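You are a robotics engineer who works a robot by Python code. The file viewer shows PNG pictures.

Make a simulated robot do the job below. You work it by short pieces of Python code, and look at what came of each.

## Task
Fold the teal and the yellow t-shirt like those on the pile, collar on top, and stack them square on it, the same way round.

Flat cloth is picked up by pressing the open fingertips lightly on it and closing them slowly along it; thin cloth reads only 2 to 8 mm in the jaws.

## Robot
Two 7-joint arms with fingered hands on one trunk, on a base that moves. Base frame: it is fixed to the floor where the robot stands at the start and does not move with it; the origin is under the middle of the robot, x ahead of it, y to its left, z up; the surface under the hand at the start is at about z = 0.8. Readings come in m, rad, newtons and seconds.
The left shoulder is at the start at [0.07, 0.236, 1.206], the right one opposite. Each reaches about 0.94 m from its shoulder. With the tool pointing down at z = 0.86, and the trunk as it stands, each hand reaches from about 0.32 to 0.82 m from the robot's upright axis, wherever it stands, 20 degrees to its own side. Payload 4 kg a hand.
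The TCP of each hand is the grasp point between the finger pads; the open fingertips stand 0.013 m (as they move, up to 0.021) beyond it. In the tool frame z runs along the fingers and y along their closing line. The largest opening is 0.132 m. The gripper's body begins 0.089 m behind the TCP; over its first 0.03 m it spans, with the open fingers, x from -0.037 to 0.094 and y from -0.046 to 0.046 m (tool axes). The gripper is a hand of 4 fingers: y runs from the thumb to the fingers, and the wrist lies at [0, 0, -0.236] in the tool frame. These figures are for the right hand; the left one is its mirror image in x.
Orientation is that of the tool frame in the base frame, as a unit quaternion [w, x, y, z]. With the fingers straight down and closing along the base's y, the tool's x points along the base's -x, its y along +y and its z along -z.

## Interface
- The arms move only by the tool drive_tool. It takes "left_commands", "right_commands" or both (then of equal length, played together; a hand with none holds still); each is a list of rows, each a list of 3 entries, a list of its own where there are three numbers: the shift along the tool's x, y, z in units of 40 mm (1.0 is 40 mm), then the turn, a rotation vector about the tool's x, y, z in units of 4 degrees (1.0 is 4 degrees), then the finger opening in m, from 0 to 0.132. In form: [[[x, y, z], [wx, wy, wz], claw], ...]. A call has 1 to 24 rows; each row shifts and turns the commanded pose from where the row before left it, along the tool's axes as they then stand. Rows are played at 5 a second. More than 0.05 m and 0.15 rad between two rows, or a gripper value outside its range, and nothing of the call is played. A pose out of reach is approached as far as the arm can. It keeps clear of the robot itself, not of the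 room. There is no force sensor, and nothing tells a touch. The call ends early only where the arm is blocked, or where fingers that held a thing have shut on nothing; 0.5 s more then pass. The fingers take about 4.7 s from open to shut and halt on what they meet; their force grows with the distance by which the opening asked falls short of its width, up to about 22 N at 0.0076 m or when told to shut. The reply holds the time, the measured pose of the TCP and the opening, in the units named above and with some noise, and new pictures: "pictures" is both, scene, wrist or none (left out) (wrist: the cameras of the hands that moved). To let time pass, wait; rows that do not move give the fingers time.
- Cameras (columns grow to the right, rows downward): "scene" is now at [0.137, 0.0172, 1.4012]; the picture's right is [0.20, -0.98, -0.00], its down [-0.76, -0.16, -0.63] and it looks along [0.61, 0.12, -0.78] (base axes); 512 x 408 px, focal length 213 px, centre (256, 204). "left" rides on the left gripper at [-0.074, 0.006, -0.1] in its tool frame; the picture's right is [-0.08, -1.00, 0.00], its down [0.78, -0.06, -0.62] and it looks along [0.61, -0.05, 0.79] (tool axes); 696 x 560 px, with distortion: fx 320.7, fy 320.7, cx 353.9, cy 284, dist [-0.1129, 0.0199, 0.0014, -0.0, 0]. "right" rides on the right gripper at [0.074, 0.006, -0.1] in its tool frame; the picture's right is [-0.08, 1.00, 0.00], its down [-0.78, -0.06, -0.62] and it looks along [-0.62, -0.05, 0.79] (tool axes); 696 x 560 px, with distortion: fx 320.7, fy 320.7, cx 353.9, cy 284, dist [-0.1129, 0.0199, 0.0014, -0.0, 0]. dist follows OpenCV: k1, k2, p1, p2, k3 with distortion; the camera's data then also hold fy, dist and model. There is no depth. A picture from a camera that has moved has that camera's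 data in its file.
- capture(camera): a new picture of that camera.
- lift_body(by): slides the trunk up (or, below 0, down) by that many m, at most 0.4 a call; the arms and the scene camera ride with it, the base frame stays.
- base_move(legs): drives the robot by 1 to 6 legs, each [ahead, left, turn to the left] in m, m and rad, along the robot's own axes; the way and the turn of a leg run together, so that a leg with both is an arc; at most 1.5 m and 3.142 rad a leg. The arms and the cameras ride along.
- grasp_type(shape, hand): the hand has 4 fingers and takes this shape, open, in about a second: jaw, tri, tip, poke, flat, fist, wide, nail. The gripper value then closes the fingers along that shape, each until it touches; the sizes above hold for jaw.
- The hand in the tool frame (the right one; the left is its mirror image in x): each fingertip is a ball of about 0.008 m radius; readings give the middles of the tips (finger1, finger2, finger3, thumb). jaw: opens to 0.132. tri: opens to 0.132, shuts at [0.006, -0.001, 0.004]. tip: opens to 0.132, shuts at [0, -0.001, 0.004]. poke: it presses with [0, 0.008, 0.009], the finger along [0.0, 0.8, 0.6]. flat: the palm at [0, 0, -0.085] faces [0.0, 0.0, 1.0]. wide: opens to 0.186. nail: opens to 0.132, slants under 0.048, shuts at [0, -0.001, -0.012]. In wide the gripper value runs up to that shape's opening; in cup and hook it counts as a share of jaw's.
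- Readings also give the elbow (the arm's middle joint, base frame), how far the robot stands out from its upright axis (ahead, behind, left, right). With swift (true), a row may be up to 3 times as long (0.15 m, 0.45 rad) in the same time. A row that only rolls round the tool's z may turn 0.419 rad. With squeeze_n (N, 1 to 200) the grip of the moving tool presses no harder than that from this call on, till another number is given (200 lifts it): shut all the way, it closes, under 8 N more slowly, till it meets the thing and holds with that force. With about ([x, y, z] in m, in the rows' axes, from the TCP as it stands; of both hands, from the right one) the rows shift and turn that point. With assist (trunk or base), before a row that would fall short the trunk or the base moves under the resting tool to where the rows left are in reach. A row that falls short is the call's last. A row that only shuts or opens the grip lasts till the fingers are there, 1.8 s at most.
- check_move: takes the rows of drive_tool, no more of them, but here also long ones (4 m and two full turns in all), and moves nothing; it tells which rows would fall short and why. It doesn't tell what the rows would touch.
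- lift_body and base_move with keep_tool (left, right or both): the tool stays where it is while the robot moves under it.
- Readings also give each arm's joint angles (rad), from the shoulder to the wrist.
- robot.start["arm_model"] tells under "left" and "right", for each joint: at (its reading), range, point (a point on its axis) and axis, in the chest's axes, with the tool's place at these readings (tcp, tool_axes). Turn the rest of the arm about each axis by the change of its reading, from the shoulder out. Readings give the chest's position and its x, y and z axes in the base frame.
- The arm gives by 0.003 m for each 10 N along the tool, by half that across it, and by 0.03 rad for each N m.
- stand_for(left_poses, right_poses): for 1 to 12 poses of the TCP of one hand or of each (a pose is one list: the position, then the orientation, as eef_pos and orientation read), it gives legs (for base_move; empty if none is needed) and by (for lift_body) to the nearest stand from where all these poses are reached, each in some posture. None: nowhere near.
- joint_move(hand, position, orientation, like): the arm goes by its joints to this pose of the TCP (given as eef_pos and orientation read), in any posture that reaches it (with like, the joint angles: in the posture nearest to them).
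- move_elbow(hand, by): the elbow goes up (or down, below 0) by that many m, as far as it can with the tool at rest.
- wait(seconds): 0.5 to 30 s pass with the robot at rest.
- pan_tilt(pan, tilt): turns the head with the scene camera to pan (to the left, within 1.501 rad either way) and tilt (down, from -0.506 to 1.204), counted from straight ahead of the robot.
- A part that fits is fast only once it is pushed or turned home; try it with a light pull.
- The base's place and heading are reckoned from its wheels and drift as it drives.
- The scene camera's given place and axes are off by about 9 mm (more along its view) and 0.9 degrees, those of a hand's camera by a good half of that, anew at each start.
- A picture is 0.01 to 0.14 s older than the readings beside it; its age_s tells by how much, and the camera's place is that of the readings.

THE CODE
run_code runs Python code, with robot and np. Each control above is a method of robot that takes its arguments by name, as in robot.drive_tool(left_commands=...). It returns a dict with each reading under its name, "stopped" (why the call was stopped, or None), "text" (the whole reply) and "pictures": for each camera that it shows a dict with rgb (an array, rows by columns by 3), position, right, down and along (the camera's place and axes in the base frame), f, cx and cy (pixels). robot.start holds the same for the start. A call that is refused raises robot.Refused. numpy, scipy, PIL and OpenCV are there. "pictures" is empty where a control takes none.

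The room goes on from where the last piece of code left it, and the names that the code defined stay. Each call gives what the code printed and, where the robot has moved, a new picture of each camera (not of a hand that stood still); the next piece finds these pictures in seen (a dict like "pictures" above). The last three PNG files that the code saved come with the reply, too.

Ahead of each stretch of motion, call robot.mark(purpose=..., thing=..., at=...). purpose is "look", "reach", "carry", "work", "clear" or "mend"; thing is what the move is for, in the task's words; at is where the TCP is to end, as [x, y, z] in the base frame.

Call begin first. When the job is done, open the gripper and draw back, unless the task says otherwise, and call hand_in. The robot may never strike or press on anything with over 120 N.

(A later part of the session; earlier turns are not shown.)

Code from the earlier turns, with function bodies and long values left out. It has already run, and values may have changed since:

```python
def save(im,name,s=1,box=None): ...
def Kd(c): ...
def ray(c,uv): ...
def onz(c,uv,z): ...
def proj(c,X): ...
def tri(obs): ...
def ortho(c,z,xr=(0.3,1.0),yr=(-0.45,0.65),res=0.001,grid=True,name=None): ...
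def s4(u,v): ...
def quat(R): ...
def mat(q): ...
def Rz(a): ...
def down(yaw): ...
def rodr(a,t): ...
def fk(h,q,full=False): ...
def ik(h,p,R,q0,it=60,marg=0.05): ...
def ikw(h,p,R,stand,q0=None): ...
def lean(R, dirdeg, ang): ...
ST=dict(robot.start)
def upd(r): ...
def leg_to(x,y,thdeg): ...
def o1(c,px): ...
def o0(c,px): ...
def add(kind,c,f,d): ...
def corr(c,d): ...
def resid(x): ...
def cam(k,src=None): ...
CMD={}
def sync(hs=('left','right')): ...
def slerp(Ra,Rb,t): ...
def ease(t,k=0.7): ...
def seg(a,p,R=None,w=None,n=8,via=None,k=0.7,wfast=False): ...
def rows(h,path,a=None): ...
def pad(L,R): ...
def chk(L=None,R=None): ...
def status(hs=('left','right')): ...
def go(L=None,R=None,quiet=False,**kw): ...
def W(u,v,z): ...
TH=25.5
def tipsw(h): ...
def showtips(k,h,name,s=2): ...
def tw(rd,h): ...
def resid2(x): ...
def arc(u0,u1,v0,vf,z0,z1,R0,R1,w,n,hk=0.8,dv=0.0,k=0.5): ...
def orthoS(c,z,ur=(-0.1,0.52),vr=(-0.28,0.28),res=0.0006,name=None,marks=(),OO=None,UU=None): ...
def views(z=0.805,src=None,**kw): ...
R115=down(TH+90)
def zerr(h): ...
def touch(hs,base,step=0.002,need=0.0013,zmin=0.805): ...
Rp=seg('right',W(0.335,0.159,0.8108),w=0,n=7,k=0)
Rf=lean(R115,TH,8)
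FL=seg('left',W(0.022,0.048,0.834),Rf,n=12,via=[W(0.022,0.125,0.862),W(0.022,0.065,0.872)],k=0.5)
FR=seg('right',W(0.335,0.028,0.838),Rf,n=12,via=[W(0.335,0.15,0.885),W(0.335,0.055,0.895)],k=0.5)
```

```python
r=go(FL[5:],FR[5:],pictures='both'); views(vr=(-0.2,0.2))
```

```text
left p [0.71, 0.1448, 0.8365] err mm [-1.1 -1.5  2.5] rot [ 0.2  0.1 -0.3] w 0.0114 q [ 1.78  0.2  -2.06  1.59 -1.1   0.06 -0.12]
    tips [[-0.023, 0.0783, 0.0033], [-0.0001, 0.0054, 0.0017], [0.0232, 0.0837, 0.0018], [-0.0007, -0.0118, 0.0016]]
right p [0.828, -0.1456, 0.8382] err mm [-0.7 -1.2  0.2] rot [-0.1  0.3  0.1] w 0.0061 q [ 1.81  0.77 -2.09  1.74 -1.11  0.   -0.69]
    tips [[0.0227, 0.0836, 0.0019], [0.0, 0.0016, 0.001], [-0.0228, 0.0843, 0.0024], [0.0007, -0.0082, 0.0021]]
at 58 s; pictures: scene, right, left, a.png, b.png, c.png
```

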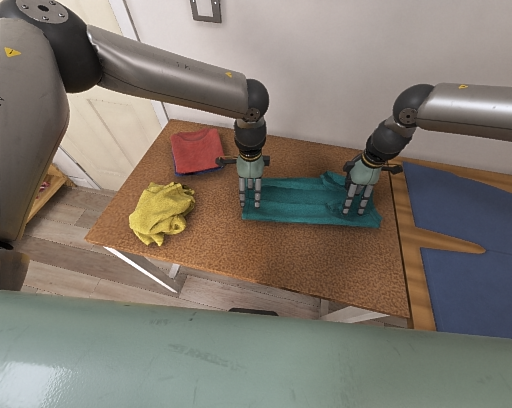

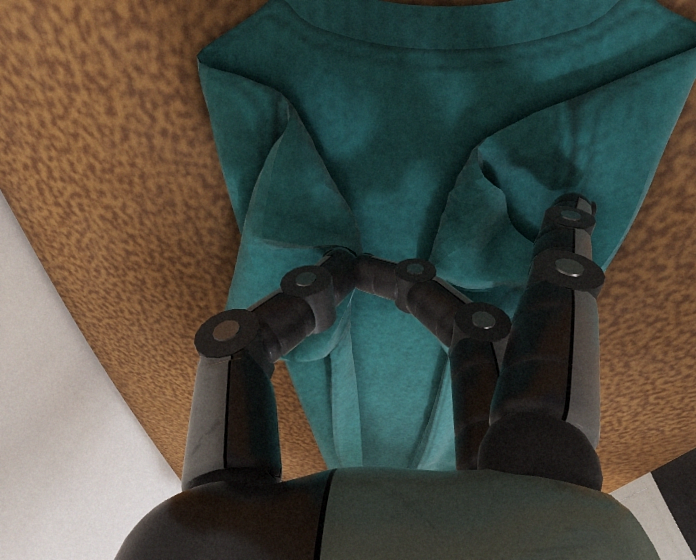

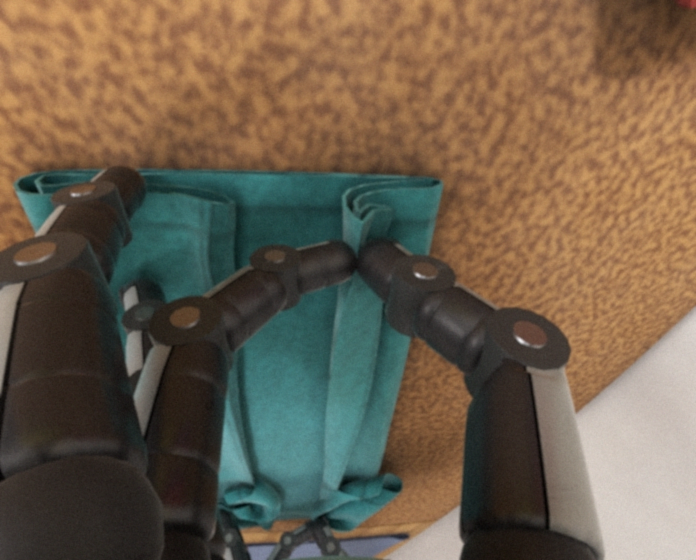

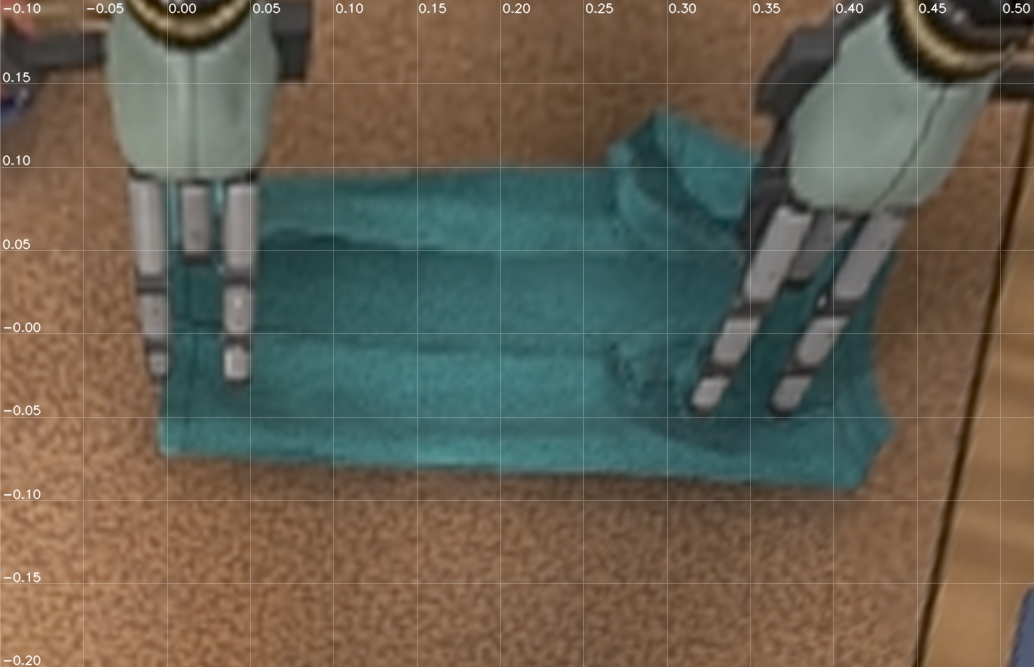

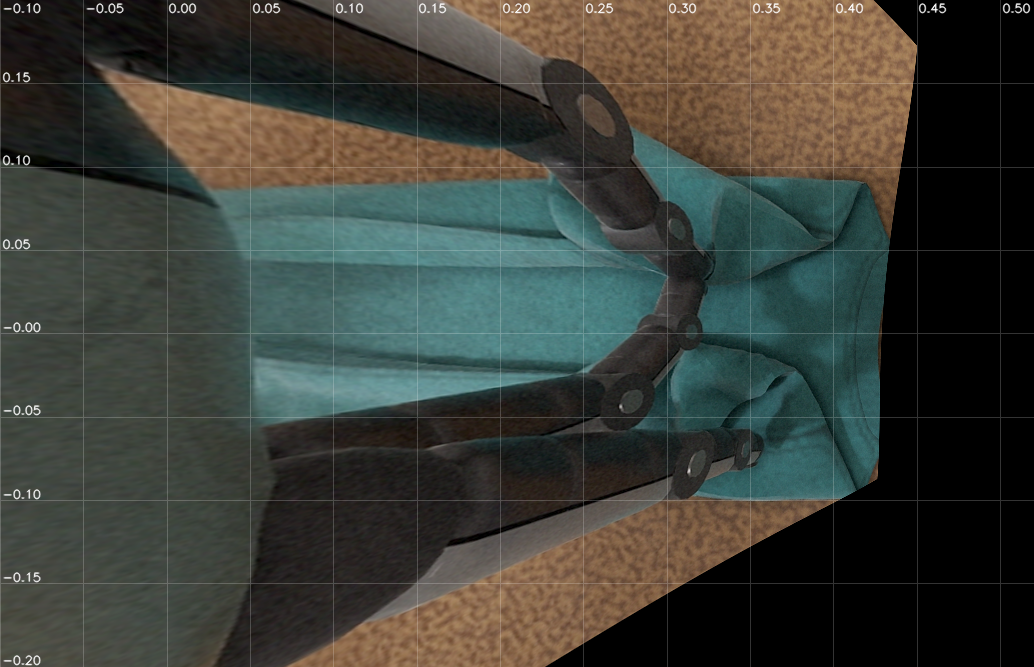

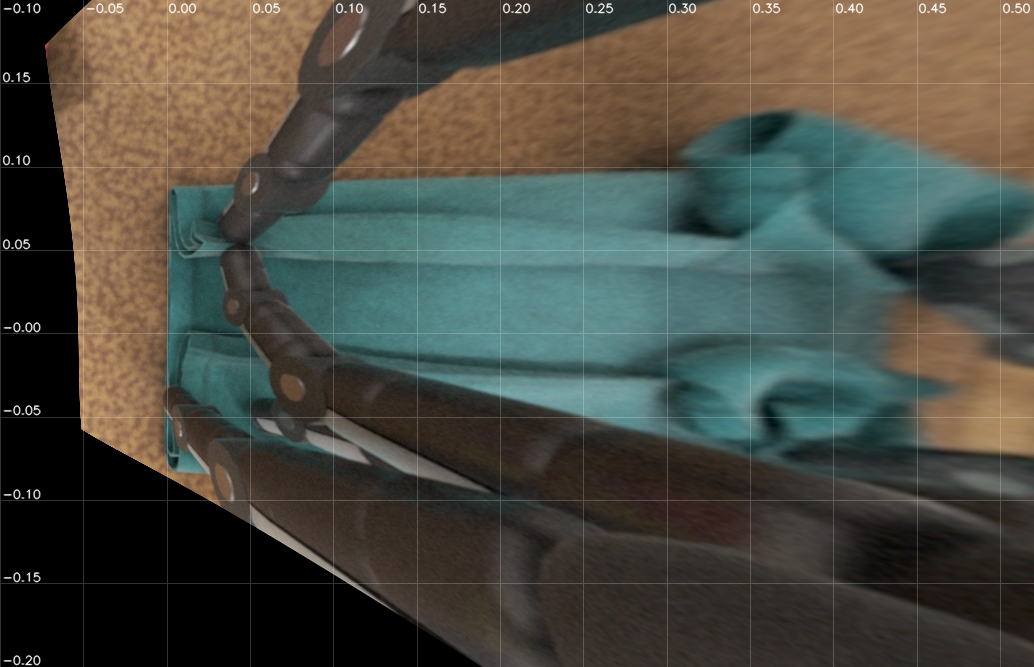

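```python
Lp=seg('left',W(0.022,0.044,0.831),n=4); Rp=seg('right',W(0.335,-0.012,0.841),n=4,via=[W(0.335,0.005,0.846)],k=0.4)
r=go(Lp,Rp,quiet=True)
robot.mark(purpose='clear',thing='teal t-shirt',at=W(0.33,-0.03,0.93).tolist())
Lp=seg('left',W(0.022,0.036,0.833),w=0.018,n=4,k=0); Rp=seg('right',W(0.335,-0.018,0.843),w=0.02,n=4,k=0)
Lp+=seg(Lp[-1],W(0.0,0.0,0.92),R115,w=0.036,n=6,via=[W(0.022,0.025,0.87)],k=0.4)
Rp+=seg(Rp[-1],W(0.30,0.0,0.95),R115,w=0.036,n=6,via=[W(0.335,-0.022,0.90)],k=0.4)
r=go(Lp,Rp,pictures='both'); views(vr=(-0.2,0.2),z=0.808)
```

```text
left p [0.6573, 0.1445, 0.9224] err mm [-1.1 -0.9  2.4] rot [ 0.  -0.  -0.2] w 0.0338 q [ 1.93  0.31 -1.96  1.74 -1.24  0.29 -0.09]
    tips [[-0.0229, 0.1018, -0.0123], [-0.0003, 0.0268, 0.0059], [0.0233, 0.1023, -0.0133], [0.0001, -0.0269, 0.004]]
right p [0.7877, -0.1251, 0.9506] err mm [-0.6 -0.1  0.6] rot [0.2 0.1 0.1] w 0.0342 q [ 2.05  0.68 -2.09  1.78 -1.29  0.32 -0.59]
    tips [[0.0231, 0.0976, -0.0081], [-0.0006, 0.0265, 0.0053], [-0.0232, 0.0979, -0.0086], [-0.0005, -0.0271, 0.0039]]
at 62 s; pictures: scene, right, left, a.png, b.png, c.png
```

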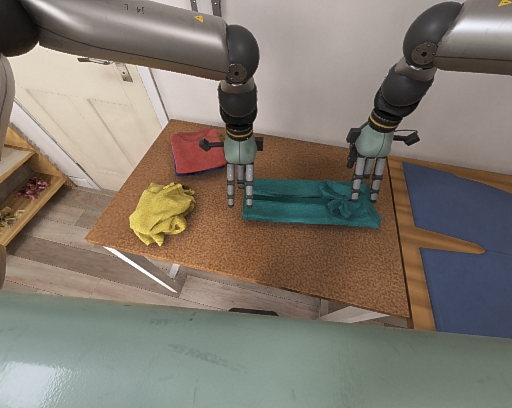

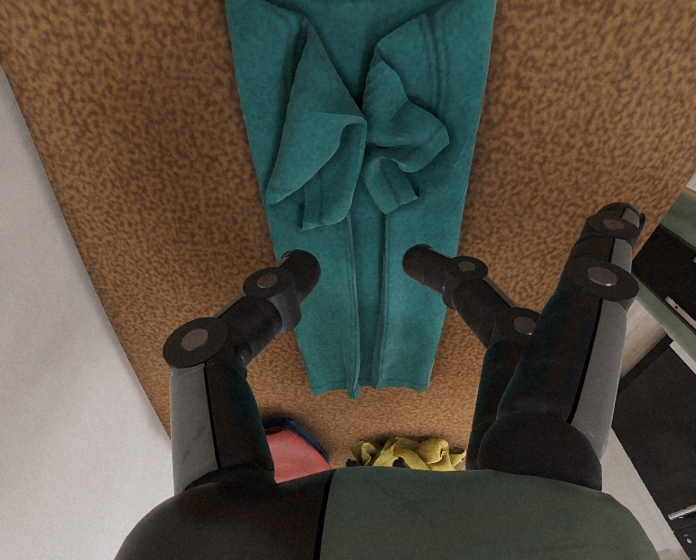

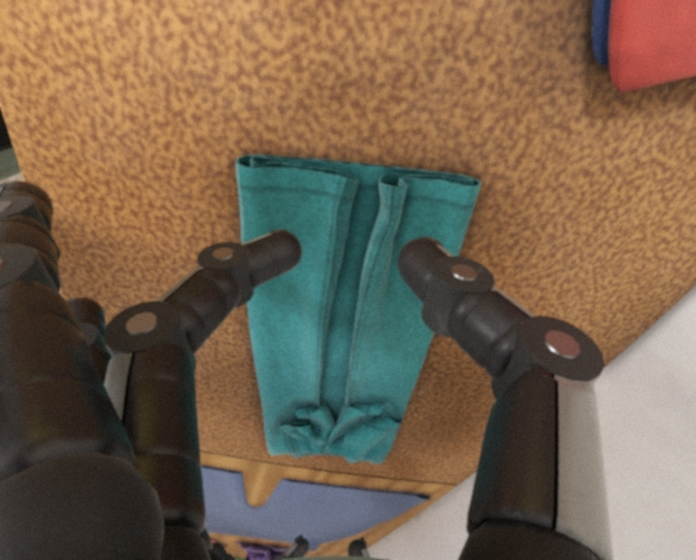

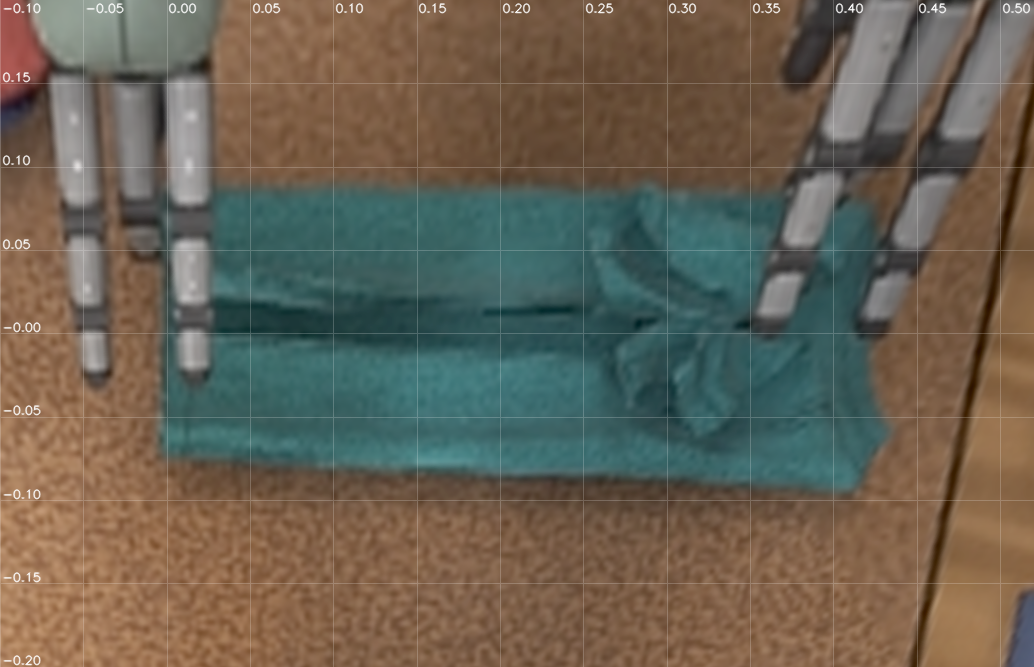

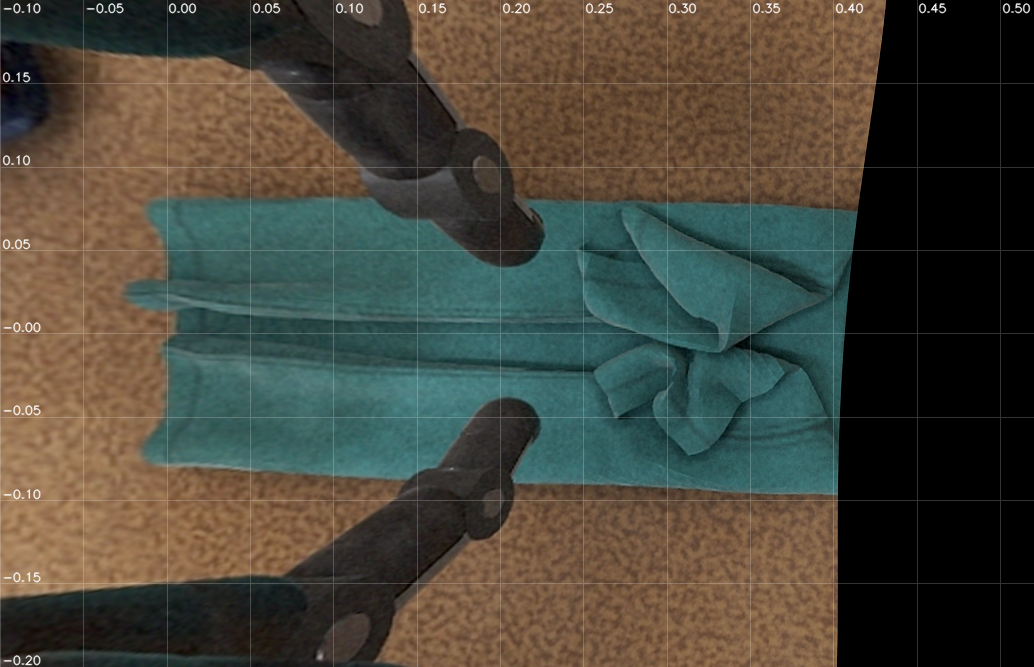

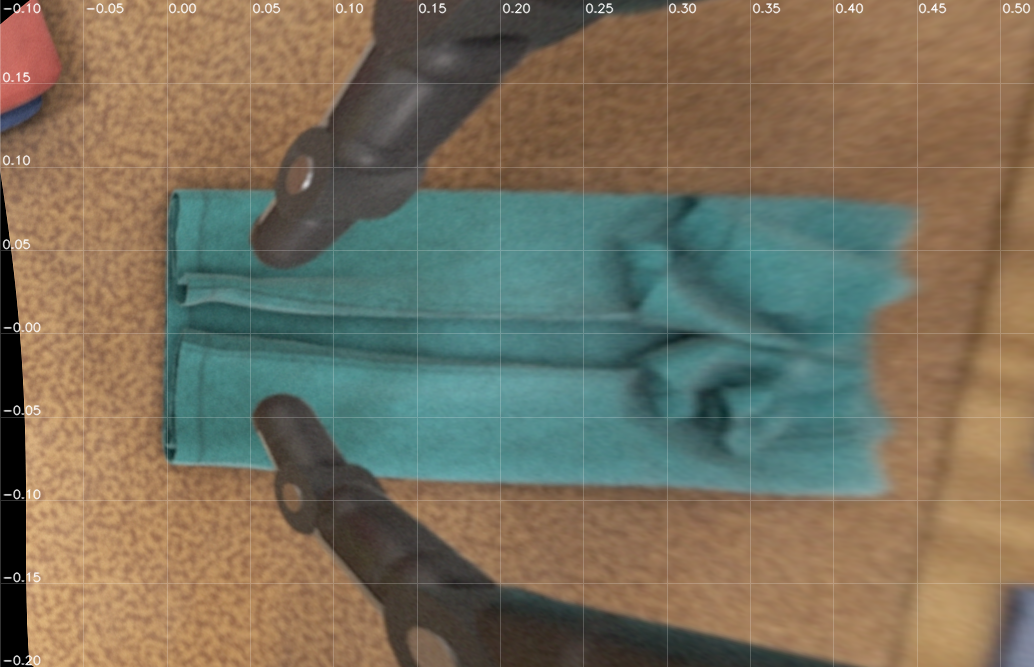

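```python
print(ST['time'],ST['robot x, y, heading'],ST['chest position']); status()
def segd(a,b,c,d):
    t=np.linspace(0,1,15)[:,None]; A=a+t*(b-a); Bq=c+t*(d-c)
    return np.linalg.norm(A[:,None]-Bq[None],axis=2).min()
def caps(h,q):
    p,Rt,pts,_=fk(h,q,True); sx=1 if h=='right' else -1
    return [(pts[1],pts[3],0.06),(pts[3],pts[4],0.05),(pts[4],pts[5],0.042),(pts[5],p-0.1*Rt[:,2],0.045),(p-0.1*Rt[:,2],p,0.02),(p-0.1*Rt[:,2],p-0.1*Rt[:,2]+sx*0.08*Rt[:,0],0.02)]
def clear(ql,qr): return min(segd(a,b,c,d)-r1-r2 for a,b,r1 in caps('left',ql) for c,d,r2 in caps('right',qr))
def evalseq(st,seq,verbose=False):
    ql=np.array(ST['left_joint angles']);qr=np.array(ST['right_joint angles']); out=[]
    for (pl,Rl),(pr,Rr) in seq:
        ql,el=ikw('left',pl,Rl,st,ql); qr,er=ikw('right',pr,Rr,st,qr)
        out.append((round(el*1000),round(er*1000),round(clear(ql,qr)*1000)))
        if verbose: print(np.round(ql,2),np.round(qr,2),out[-1])
    return out
UD=TH-90
def RB(h,ln,sp):  # closing along U, thumb toward -U; fingers pointing ln deg toward +U; wrists splayed by sp
    return lean(lean(down(TH+180),TH if h=='left' else TH+180,sp),UD,ln)
sp=5
seq=[((W(0.02,-0.052,0.818),RB('left',0,sp)),(W(0.02,0.058,0.818),RB('right',0,sp))),
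     ((W(0.2,-0.06,0.98),RB('left',0,sp)),(W(0.2,0.05,0.98),RB('right',0,sp))),
     ((W(0.385,-0.067,0.85),RB('left',-12,sp)),(W(0.385,0.045,0.85),RB('right',-12,sp))),
     ((W(0.23,-0.06,0.82),RB('left',35,sp)),(W(0.23,0.05,0.82),RB('right',35,sp))),
     ((W(0.3,-0.06,1.08),RB('left',35,sp)),(W(0.3,0.05,1.08),RB('right',35,sp)))]
for xy in [(0.198,-0.101),(0.245,-0.12),(0.225,-0.17)]:
    for th in (15,22,30,38):
        print(xy,th,evalseq((*xy,th,1.206),seq))
```

```text
61.9 [0.1979, -0.1011, 0.378] [0.2048, -0.1026, 1.2055]
left p [0.6573, 0.1445, 0.9224] err mm [-1.1 -0.9  2.4] rot [ 0.  -0.  -0.2] w 0.0338 q [ 1.93  0.31 -1.96  1.74 -1.24  0.29 -0.09]
    tips [[-0.0229, 0.1018, -0.0123], [-0.0003, 0.0268, 0.0059], [0.0233, 0.1023, -0.0133], [0.0001, -0.0269, 0.004]]
right p [0.7877, -0.1251, 0.9506] err mm [-0.6 -0.1  0.6] rot [0.2 0.1 0.1] w 0.0342 q [ 2.05  0.68 -2.09  1.78 -1.29  0.32 -0.59]
    tips [[0.0231, 0.0976, -0.0081], [-0.0006, 0.0265, 0.0053], [-0.0232, 0.0979, -0.0086], [-0.0005, -0.0271, 0.0039]]
(0.198, -0.101) 15 [(0, 9, -34), (0, 0, -27), (113, 0, 50), (0, 13, -30), (0, 26, -64)]
(0.198, -0.101) 22 [(0, 0, -22), (0, 0, -21), (145, 0, 101), (0, 1, -20), (0, 29, -56)]
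(0.198, -0.101) 30 [(0, 0, 0), (11, 0, 5), (191, 0, 130), (0, 0, -2), (0, 44, -50)]
(0.198, -0.101) 38 [(0, 0, 16), (47, 0, 51), (229, 0, 173), (0, 0, 14), (0, 77, -41)]
(0.245, -0.12) 15 [(0, 8, -8), (0, 0, 0), (87, 0, 45), (0, 16, -19), (0, 11, -55)]
(0.245, -0.12) 22 [(0, 0, -11), (0, 0, 1), (119, 0, 80), (0, 0, -14), (0, 12, -44)]
(0.245, -0.12) 30 [(0, 0, 8), (0, 0, 15), (155, 0, 108), (0, 0, 2), (0, 22, -38)]
(0.245, -0.12) 38 [(0, 0, 22), (16, 0, 36), (198, 0, 130), (0, 0, 12), (0, 48, -46)]
(0.225, -0.17) 15 [(0, 45, 3), (0, 0, -26), (64, 0, 13), (0, 76, 26), (0, 33, -67)]
(0.225, -0.17) 22 [(0, 14, -25), (0, 0, -6), (96, 0, 65), (0, 18, -25), (0, 30, -49)]
(0.225, -0.17) 30 [(0, 0, -14), (0, 0, 0), (132, 0, 99), (0, 5, -10), (0, 34, -42)]
(0.225, -0.17) 38 [(0, 0, 7), (0, 0, 13), (169, 0, 125), (0, 0, 5), (0, 50, -44)]
at 62 s; pictures: none, as the robot has not moved
```

```python
def mkseq(d,sp):
    return [((W(0.02,-0.052,0.818),RB('left',0,sp)),(W(0.02,0.058,0.818),RB('right',0,sp))),
     ((W(0.06-d,-0.052,0.92),RB('left',0,sp)),(W(0.06-d,0.058,0.92),RB('right',0,sp))),
     ((W(0.2-d,-0.06,0.98),RB('left',0,sp)),(W(0.2-d,0.05,0.98),RB('right',0,sp))),
     ((W(0.37-d,-0.067,0.85),RB('left',0,sp)),(W(0.37-d,0.045,0.85),RB('right',0,sp))),
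     ((W(0.23-d,-0.06,0.82),RB('left',12,sp)),(W(0.23-d,0.05,0.82),RB('right',12,sp))),
     ((W(0.23-d,-0.06,0.82),RB('left',32,sp)),(W(0.23-d,0.05,0.82),RB('right',32,sp)))]
for d in (0.08,0.12):
  for xy in [(0.245,-0.12),(0.235,-0.165)]:
    for th in (24,32,40):
        print(d,xy,th,evalseq((*xy,th,1.206),mkseq(d,10)))
# the other way round for the hem fold: left hand far, right hand near
def RB2(h,ln,sp): return lean(lean(down(TH),TH+180 if h=='left' else TH,sp),UD,ln)
sq=[((W(0.02,0.058,0.818),RB2('left',0,6)),(W(0.02,-0.052,0.818),RB2('right',0,6))),((W(0.2,0.05,0.98),RB2('left',0,6)),(W(0.2,-0.06,0.98),RB2('right',0,6))),((W(0.38,0.045,0.85),RB2('left',0,6)),(W(0.38,-0.067,0.85),RB2('right',0,6)))]
for xy in [(0.23,0.0),(0.21,0.08)]:
    for th in (-5,-18,-30): print(xy,th,evalseq((*xy,th,1.206),sq))
```

```text
0.08 (0.245, -0.12) 24 [(0, 0, 14), (0, 0, 13), (0, 0, 33), (19, 0, 32), (0, 0, 20), (0, 15, 11)]
0.08 (0.245, -0.12) 32 [(0, 0, 38), (0, 0, 38), (0, 0, 50), (53, 0, 64), (0, 0, 36), (0, 0, 25)]
0.08 (0.245, -0.12) 40 [(0, 0, 55), (0, 0, 55), (0, 0, 55), (87, 0, 82), (0, 0, 47), (0, 0, 43)]
0.08 (0.235, -0.165) 24 [(0, 11, -3), (0, 34, 14), (0, 0, 14), (0, 0, 25), (0, 0, 5), (0, 48, 25)]
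0.08 (0.235, -0.165) 32 [(0, 0, 17), (0, 0, 11), (0, 0, 35), (29, 0, 49), (0, 0, 25), (0, 41, -17)]
0.08 (0.235, -0.165) 40 [(0, 0, 42), (0, 0, 38), (0, 0, 51), (64, 0, 76), (0, 0, 40), (0, 3, 31)]
0.12 (0.245, -0.12) 24 [(0, 0, 14), (0, 15, 19), (0, 0, 36), (0, 0, 41), (0, 0, 23), (0, 34, 22)]
0.12 (0.245, -0.12) 32 [(0, 0, 38), (0, 0, 31), (0, 0, 51), (26, 0, 56), (0, 0, 36), (0, 6, 20)]
0.12 (0.245, -0.12) 40 [(0, 0, 55), (0, 0, 51), (0, 0, 55), (60, 0, 69), (0, 0, 49), (0, 0, 40)]
0.12 (0.235, -0.165) 24 [(0, 11, -3), (0, 62, 26), (0, 0, 9), (0, 0, 27), (0, 1, -7), (0, 63, 29)]
0.12 (0.235, -0.165) 32 [(0, 0, 17), (0, 7, 14), (0, 0, 24), (3, 0, 32), (0, 0, 15), (0, 30, 11)]
0.12 (0.235, -0.165) 40 [(0, 0, 42), (0, 0, 29), (0, 0, 52), (37, 0, 65), (0, 0, 41), (0, 13, 28)]
(0.23, 0.0) -5 [(0, 0, 41), (0, 0, 41), (35, 0, 39)]
(0.23, 0.0) -18 [(0, 8, 45), (0, 0, 41), (0, 0, 22)]
(0.23, 0.0) -30 [(0, 55, 77), (0, 0, 41), (0, 0, 43)]
(0.21, 0.08) -5 [(0, 0, 41), (0, 0, 31), (90, 0, 66)]
(0.21, 0.08) -18 [(0, 0, 41), (0, 0, 41), (32, 0, 10)]
(0.21, 0.08) -30 [(0, 8, 46), (0, 0, 41), (0, 0, 11)]
at 62 s; pictures: none, as the robot has not moved
```

```python
def rebase():
    for h in('left','right'): CMD[h]=(np.array(ST[h+'_eef_pos'],float)-ERR[h],mat(ST[h+'_orientation']),CMD[h][2])
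def base_to(x,y,th,**kw):
    global ERR
    ERR={h:np.array(ST[h+'_eef_pos'])-CMD[h][0] for h in CMD}
    r=upd(robot.base_move(legs=[leg_to(x,y,th)],**kw)); rebase(); print(ST['robot x, y, heading'],ST['chest position']); return r
robot.mark(purpose='reach',thing='teal t-shirt, hem corners',at=W(0.027,0.06,0.86).tolist())
r=base_to(0.25,-0.125,30)
Lp=seg('left',W(0.027,-0.055,0.855),RB('left',4,10),w=0.033,n=14,via=[W(0.0,-0.06,0.92)],k=0.1)
Rp=seg('right',W(0.027,0.062,0.855),RB('right',4,10),w=0.033,n=14,via=[W(0.14,0.08,0.93)],k=0.1)
chk(Lp,Rp)
```

```text
[0.2533, -0.1285, 0.519] [0.2581, -0.1267, 1.2056]
every row is in reach
left fingertips at the last pose, as now bent (base frame): [[0.641, -0.006, 0.873], [0.632, 0.073, 0.854], [0.681, 0.014, 0.882], [0.609, 0.12, 0.852]]
right fingertips at the last pose, as now bent (base frame): [[0.788, 0.07, 0.866], [0.735, 0.124, 0.852], [0.747, 0.051, 0.874], [0.712, 0.172, 0.85]]
at 63 s; pictures: scene, right, left
```

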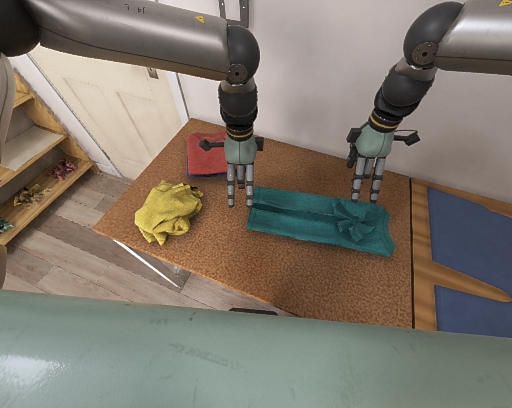

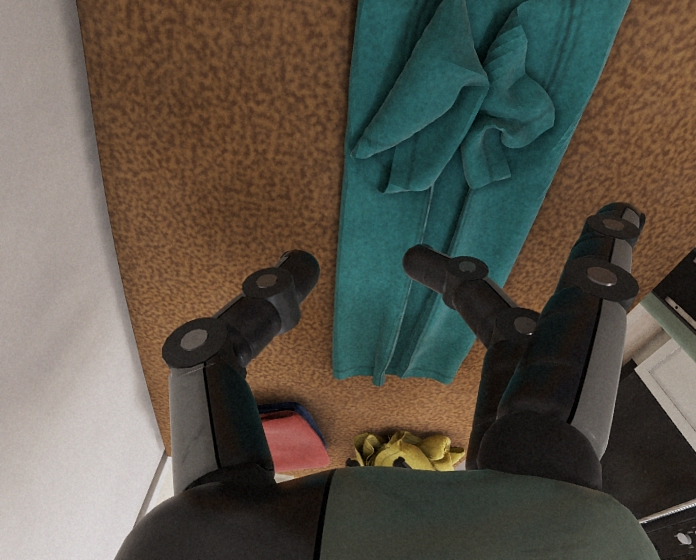

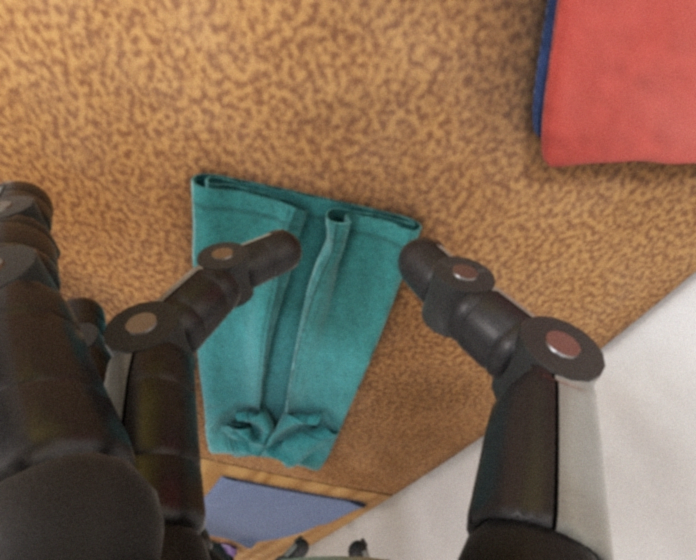

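```python
orthoS(cam('left'),0.806,name='c.png',ur=(-0.2,0.45),vr=(-0.15,0.25))
r=go(Lp,Rp,pictures='both')
orthoS(cam('left',r['pictures']),0.806,name='a.png',ur=(-0.1,0.2),vr=(-0.12,0.12),res=0.0004)
orthoS(cam('right',r['pictures']),0.806,name='b.png',ur=(-0.1,0.2),vr=(-0.12,0.12),res=0.0004);
```

```text
left p [0.6193, 0.0964, 0.8579] err mm [-1.2 -0.8  2.9] rot [-0.3  0.1  0. ] w 0.0327 q [ 1.74  0.29 -1.89  2.09 -1.21 -0.17  1.7 ]
    tips [[-0.0229, 0.1018, -0.0123], [0.0008, 0.0257, 0.0051], [0.0233, 0.1023, -0.0133], [0.0001, -0.0269, 0.004]]
right p [0.7242, 0.1479, 0.8553] err mm [-1.7 -0.   0.3] rot [-0.  -0.1  0.3] w 0.0334 q [ 1.84 -0.11 -2.24  1.21 -1.1   0.65 -1.76]
    tips [[0.0231, 0.0976, -0.0081], [-0.0004, 0.025, 0.0046], [-0.0232, 0.0979, -0.0086], [0.0002, -0.0262, 0.0042]]
at 67 s; pictures: scene, right, left, c.png, a.png, b.png
```

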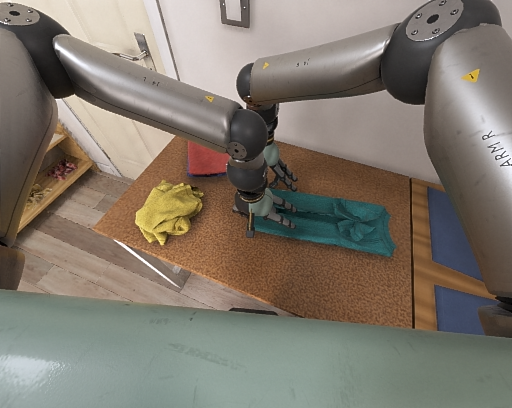

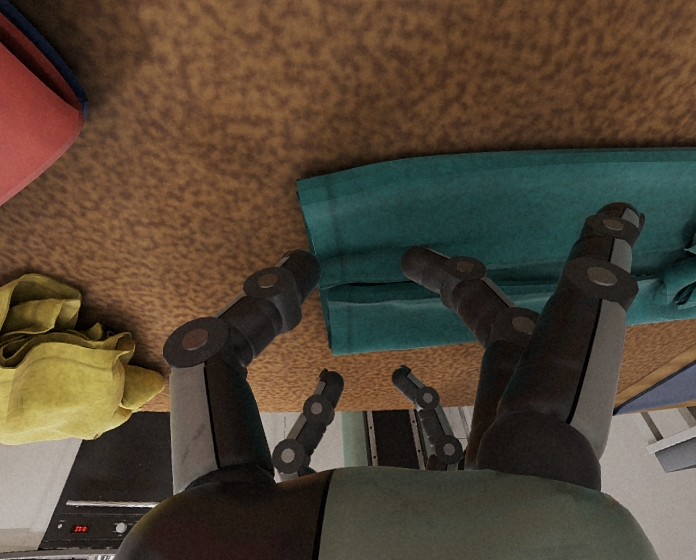

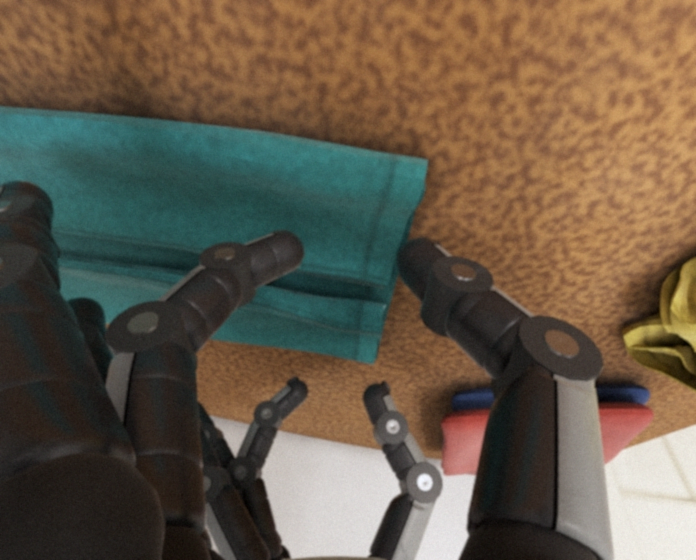

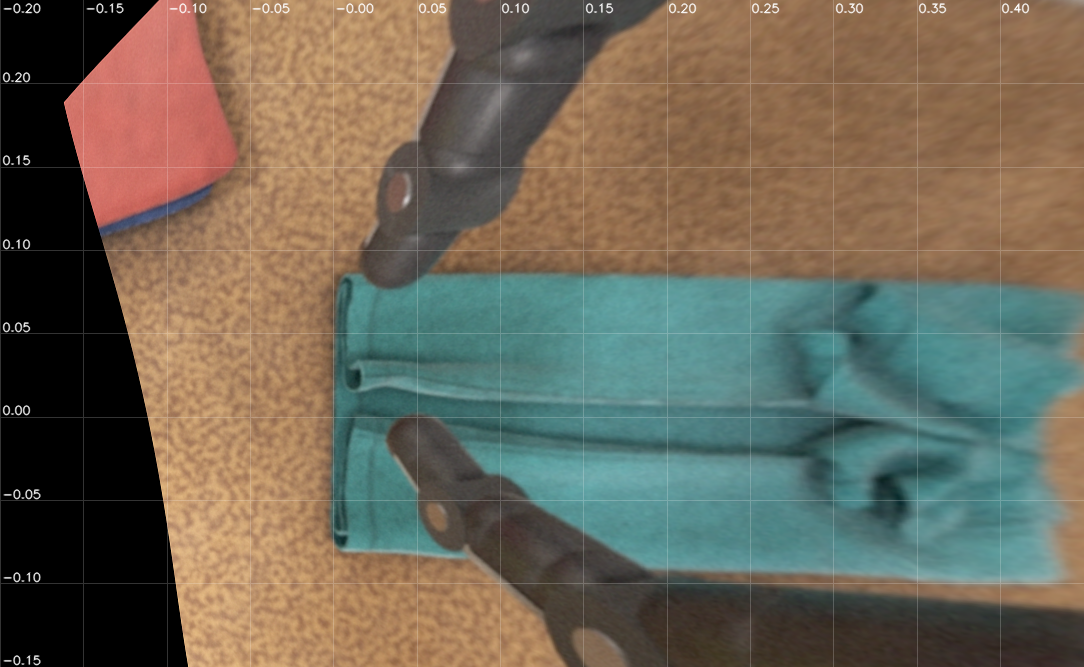

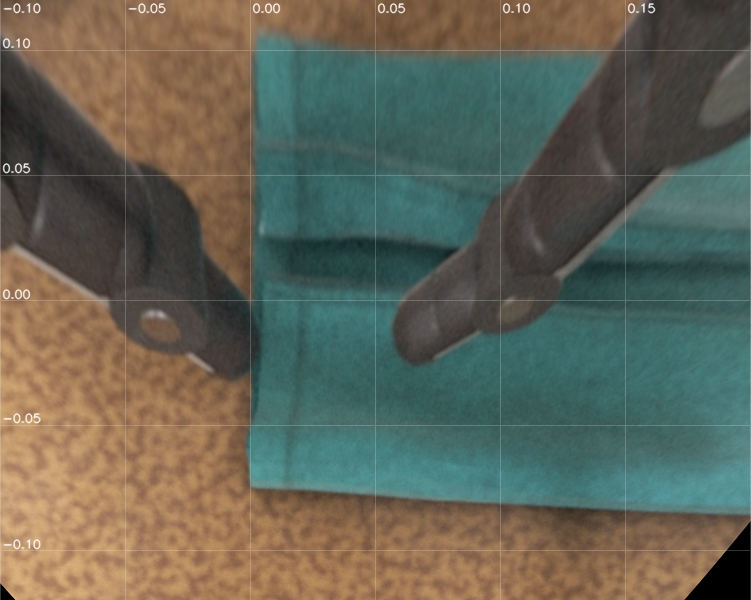

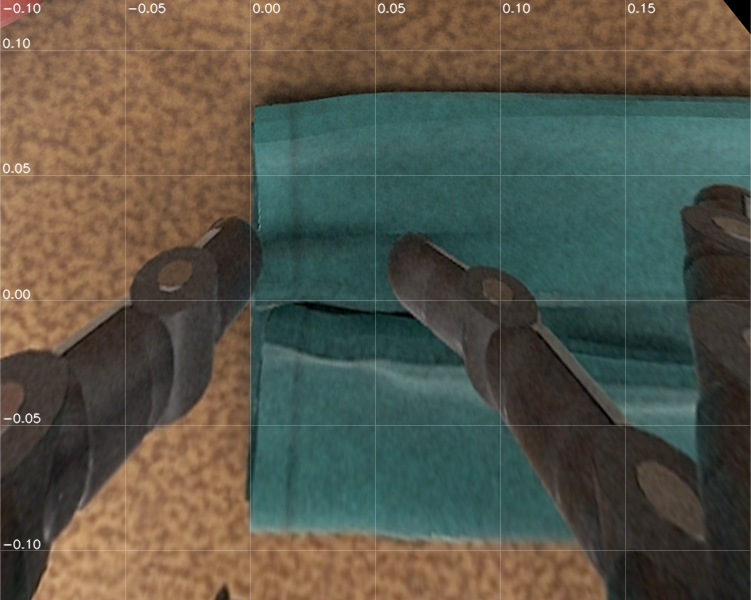

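```python
def recenter(hs=('left','right')):
    # the commanded pose as the robot holds it now is taken to be the measured one (free air only)
    for h in hs: CMD[h]=(np.array(ST[h+'_eef_pos'],float),CMD[h][1],CMD[h][2])
recenter()
r=go(seg('left',W(0.028,-0.056,0.816),n=5),seg('right',W(0.028,0.061,0.8135),n=5))
touch(['left','right'],{'left':0,'right':0},step=0.0015,need=0.0014); status()
```

```text
left p [0.6197, 0.0958, 0.82] err mm [-0.3 -0.1  4. ] rot [ 0.1  0.1 -0.2] w 0.0334 q [ 1.67  0.26 -1.94  2.03 -1.17 -0.24  1.66]
    tips [[-0.0229, 0.1018, -0.0123], [0.0008, 0.0257, 0.0051], [0.0233, 0.1023, -0.0133], [-0.0007, -0.0263, 0.0029]]
right p [0.7252, 0.1474, 0.8164] err mm [-0.3  0.8  2.9] rot [ 0.2 -0.1  0.3] w 0.0334 q [ 1.76 -0.12 -2.25  1.15 -1.09  0.59 -1.78]
    tips [[0.0231, 0.0976, -0.0081], [-0.0004, 0.025, 0.0046], [-0.0232, 0.0979, -0.0086], [-0.0001, -0.0263, 0.0039]]
left p [0.6197, 0.0958, 0.82] err mm [-0.3 -0.1  4. ] rot [ 0.1  0.1 -0.2] w 0.0334 q [ 1.67  0.26 -1.94  2.03 -1.17 -0.24  1.66]
    tips [[-0.0229, 0.1018, -0.0123], [0.0008, 0.0257, 0.0051], [0.0233, 0.1023, -0.0133], [-0.0007, -0.0263, 0.0029]]
right p [0.7252, 0.1474, 0.8164] err mm [-0.3  0.8  2.9] rot [ 0.2 -0.1  0.3] w 0.0334 q [ 1.76 -0.12 -2.25  1.15 -1.09  0.59 -1.78]
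    tips [[0.0231, 0.0976, -0.0081], [-0.0004, 0.025, 0.0046], [-0.0232, 0.0979, -0.0086], [-0.0001, -0.0263, 0.0039]]
at 69 s; pictures: scene, right, left
```

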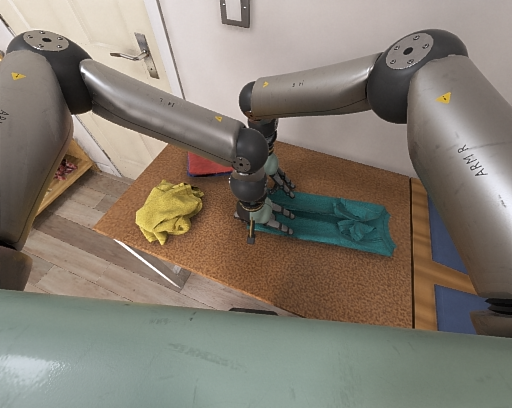

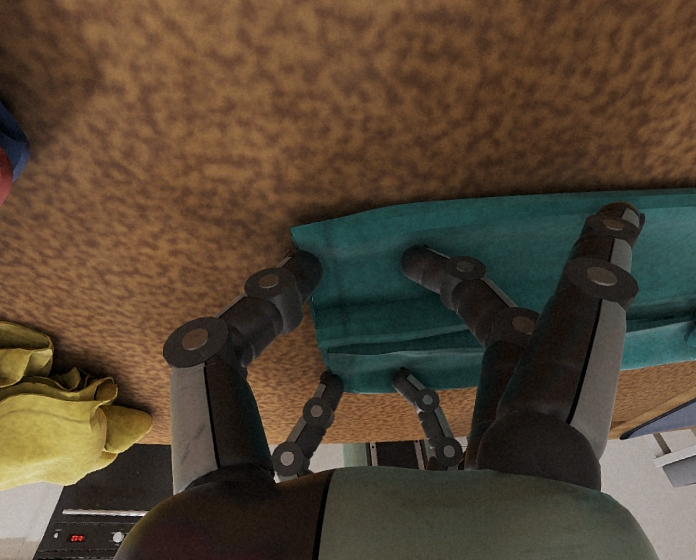

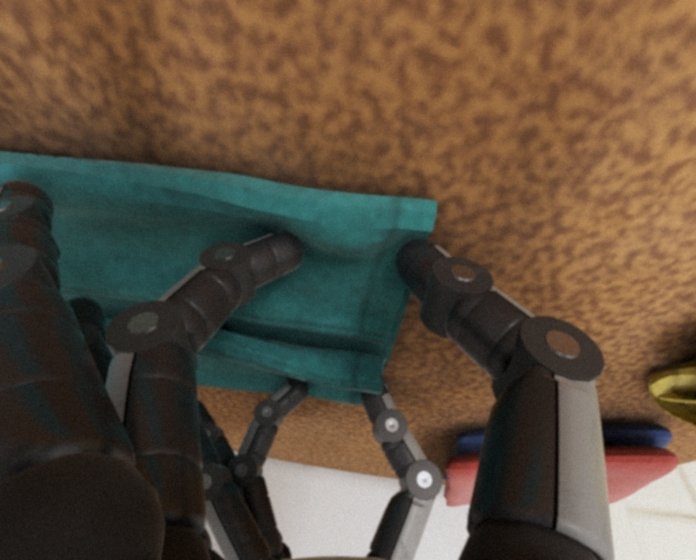

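```python
robot.mark(purpose='work',thing='teal t-shirt, pinch the hem',at=W(0.03,0.061,0.816).tolist())
Lp=seg('left',W(0.028,-0.056,0.8175),w=0.028,n=1,k=0); Rp=seg('right',W(0.028,0.061,0.8142),w=0.028,n=1,k=0)
Lp+=seg(Lp[-1],W(0.029,-0.056,0.818),w=0,n=6,k=0); Rp+=seg(Rp[-1],W(0.029,0.061,0.8148),w=0,n=6,k=0)
r=go(Lp+[Lp[-1]]*3,Rp+[Rp[-1]]*3)
```

```text
left p [0.6201, 0.095, 0.8183] err mm [-0.3  0.   0.3] rot [-0.3  0.1 -0.1] w 0.0099 q [ 1.67  0.27 -1.94  2.04 -1.17 -0.24  1.66]
    tips [[-0.0228, 0.078, 0.0035], [0.0009, 0.0063, 0.0016], [0.0231, 0.0772, 0.0041], [0.0002, -0.0117, 0.0015]]
right p [0.7258, 0.1461, 0.8154] err mm [-0.1  0.4  0.6] rot [ 0.  -0.   0.2] w 0.0084 q [ 1.76 -0.12 -2.25  1.16 -1.09  0.59 -1.78]
    tips [[0.0226, 0.0782, 0.0026], [0.0, 0.0074, 0.0034], [-0.0227, 0.0778, 0.0039], [-0.0008, -0.0099, 0.0014]]
at 72 s; pictures: scene, right, left
```

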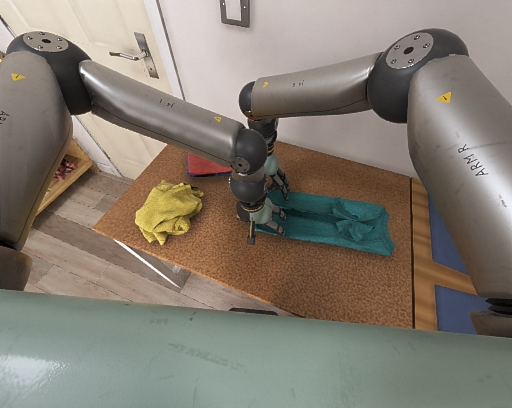

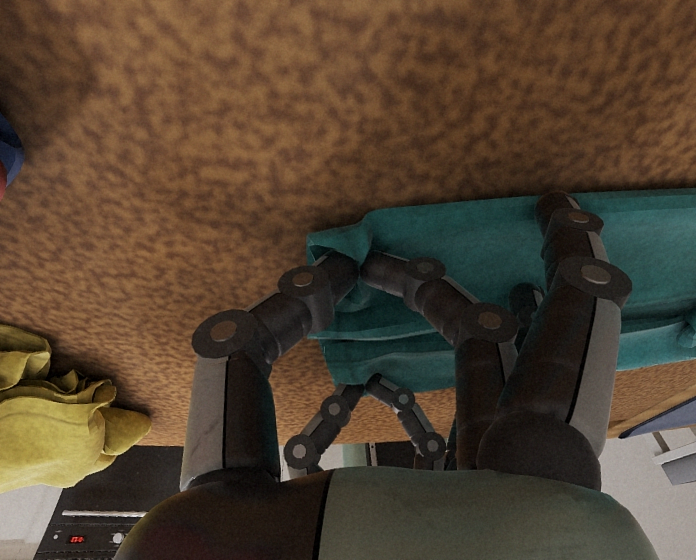

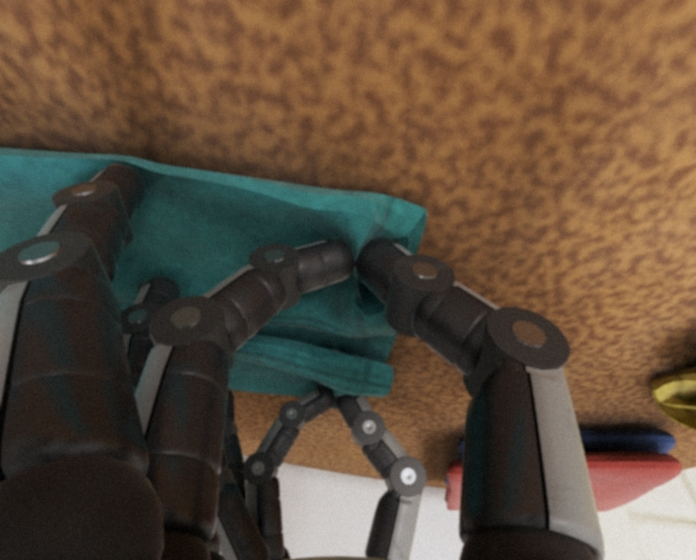

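```python
robot.mark(purpose='work',thing='teal t-shirt, fold the hem up to the shoulders',at=W(0.28,0.05,0.85).tolist())
Lp=seg('left',W(-0.065,-0.053,0.895),RB('left',0,10),n=8,via=[W(0.015,-0.056,0.87)],k=0.6)
Rp=seg('right',W(-0.065,0.064,0.892),RB('right',0,10),n=8,via=[W(0.015,0.061,0.867)],k=0.6)
chk(Lp,Rp)
r=go(Lp,Rp,pictures='both'); views(z=0.808,ur=(-0.15,0.47),vr=(-0.17,0.17))
```

```text
every row is in reach
left fingertips at the last pose, as now bent (base frame): [[0.596, 0.101, 0.888], [0.585, 0.175, 0.893], [0.637, 0.121, 0.895], [0.578, 0.191, 0.893]]
right fingertips at the last pose, as now bent (base frame): [[0.742, 0.17, 0.885], [0.69, 0.225, 0.889], [0.7, 0.151, 0.892], [0.683, 0.24, 0.89]]
left p [0.5822, 0.1807, 0.8945] err mm [-0.2 -0.3 -0.5] rot [-0.3 -0.1 -0. ] w 0.0099 q [ 1.91  0.5  -1.96  2.22 -1.22 -0.07  1.61]
    tips [[-0.0232, 0.0779, 0.0027], [0.0009, 0.0063, 0.0016], [0.0231, 0.0772, 0.0041], [0.0002, -0.0106, 0.0023]]
right p [0.6872, 0.2321, 0.8923] err mm [-0.7  0.4  0.3] rot [-0.   0.2  0.2] w 0.0084 q [ 1.84 -0.31 -2.22  0.92 -1.14  0.81 -1.8 ]
    tips [[0.0228, 0.0784, 0.004], [0.0, 0.0074, 0.0034], [-0.0227, 0.0778, 0.0039], [-0.0008, -0.0099, 0.0014]]
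at 74 s; pictures: scene, right, left, a.png, b.png, c.png
```

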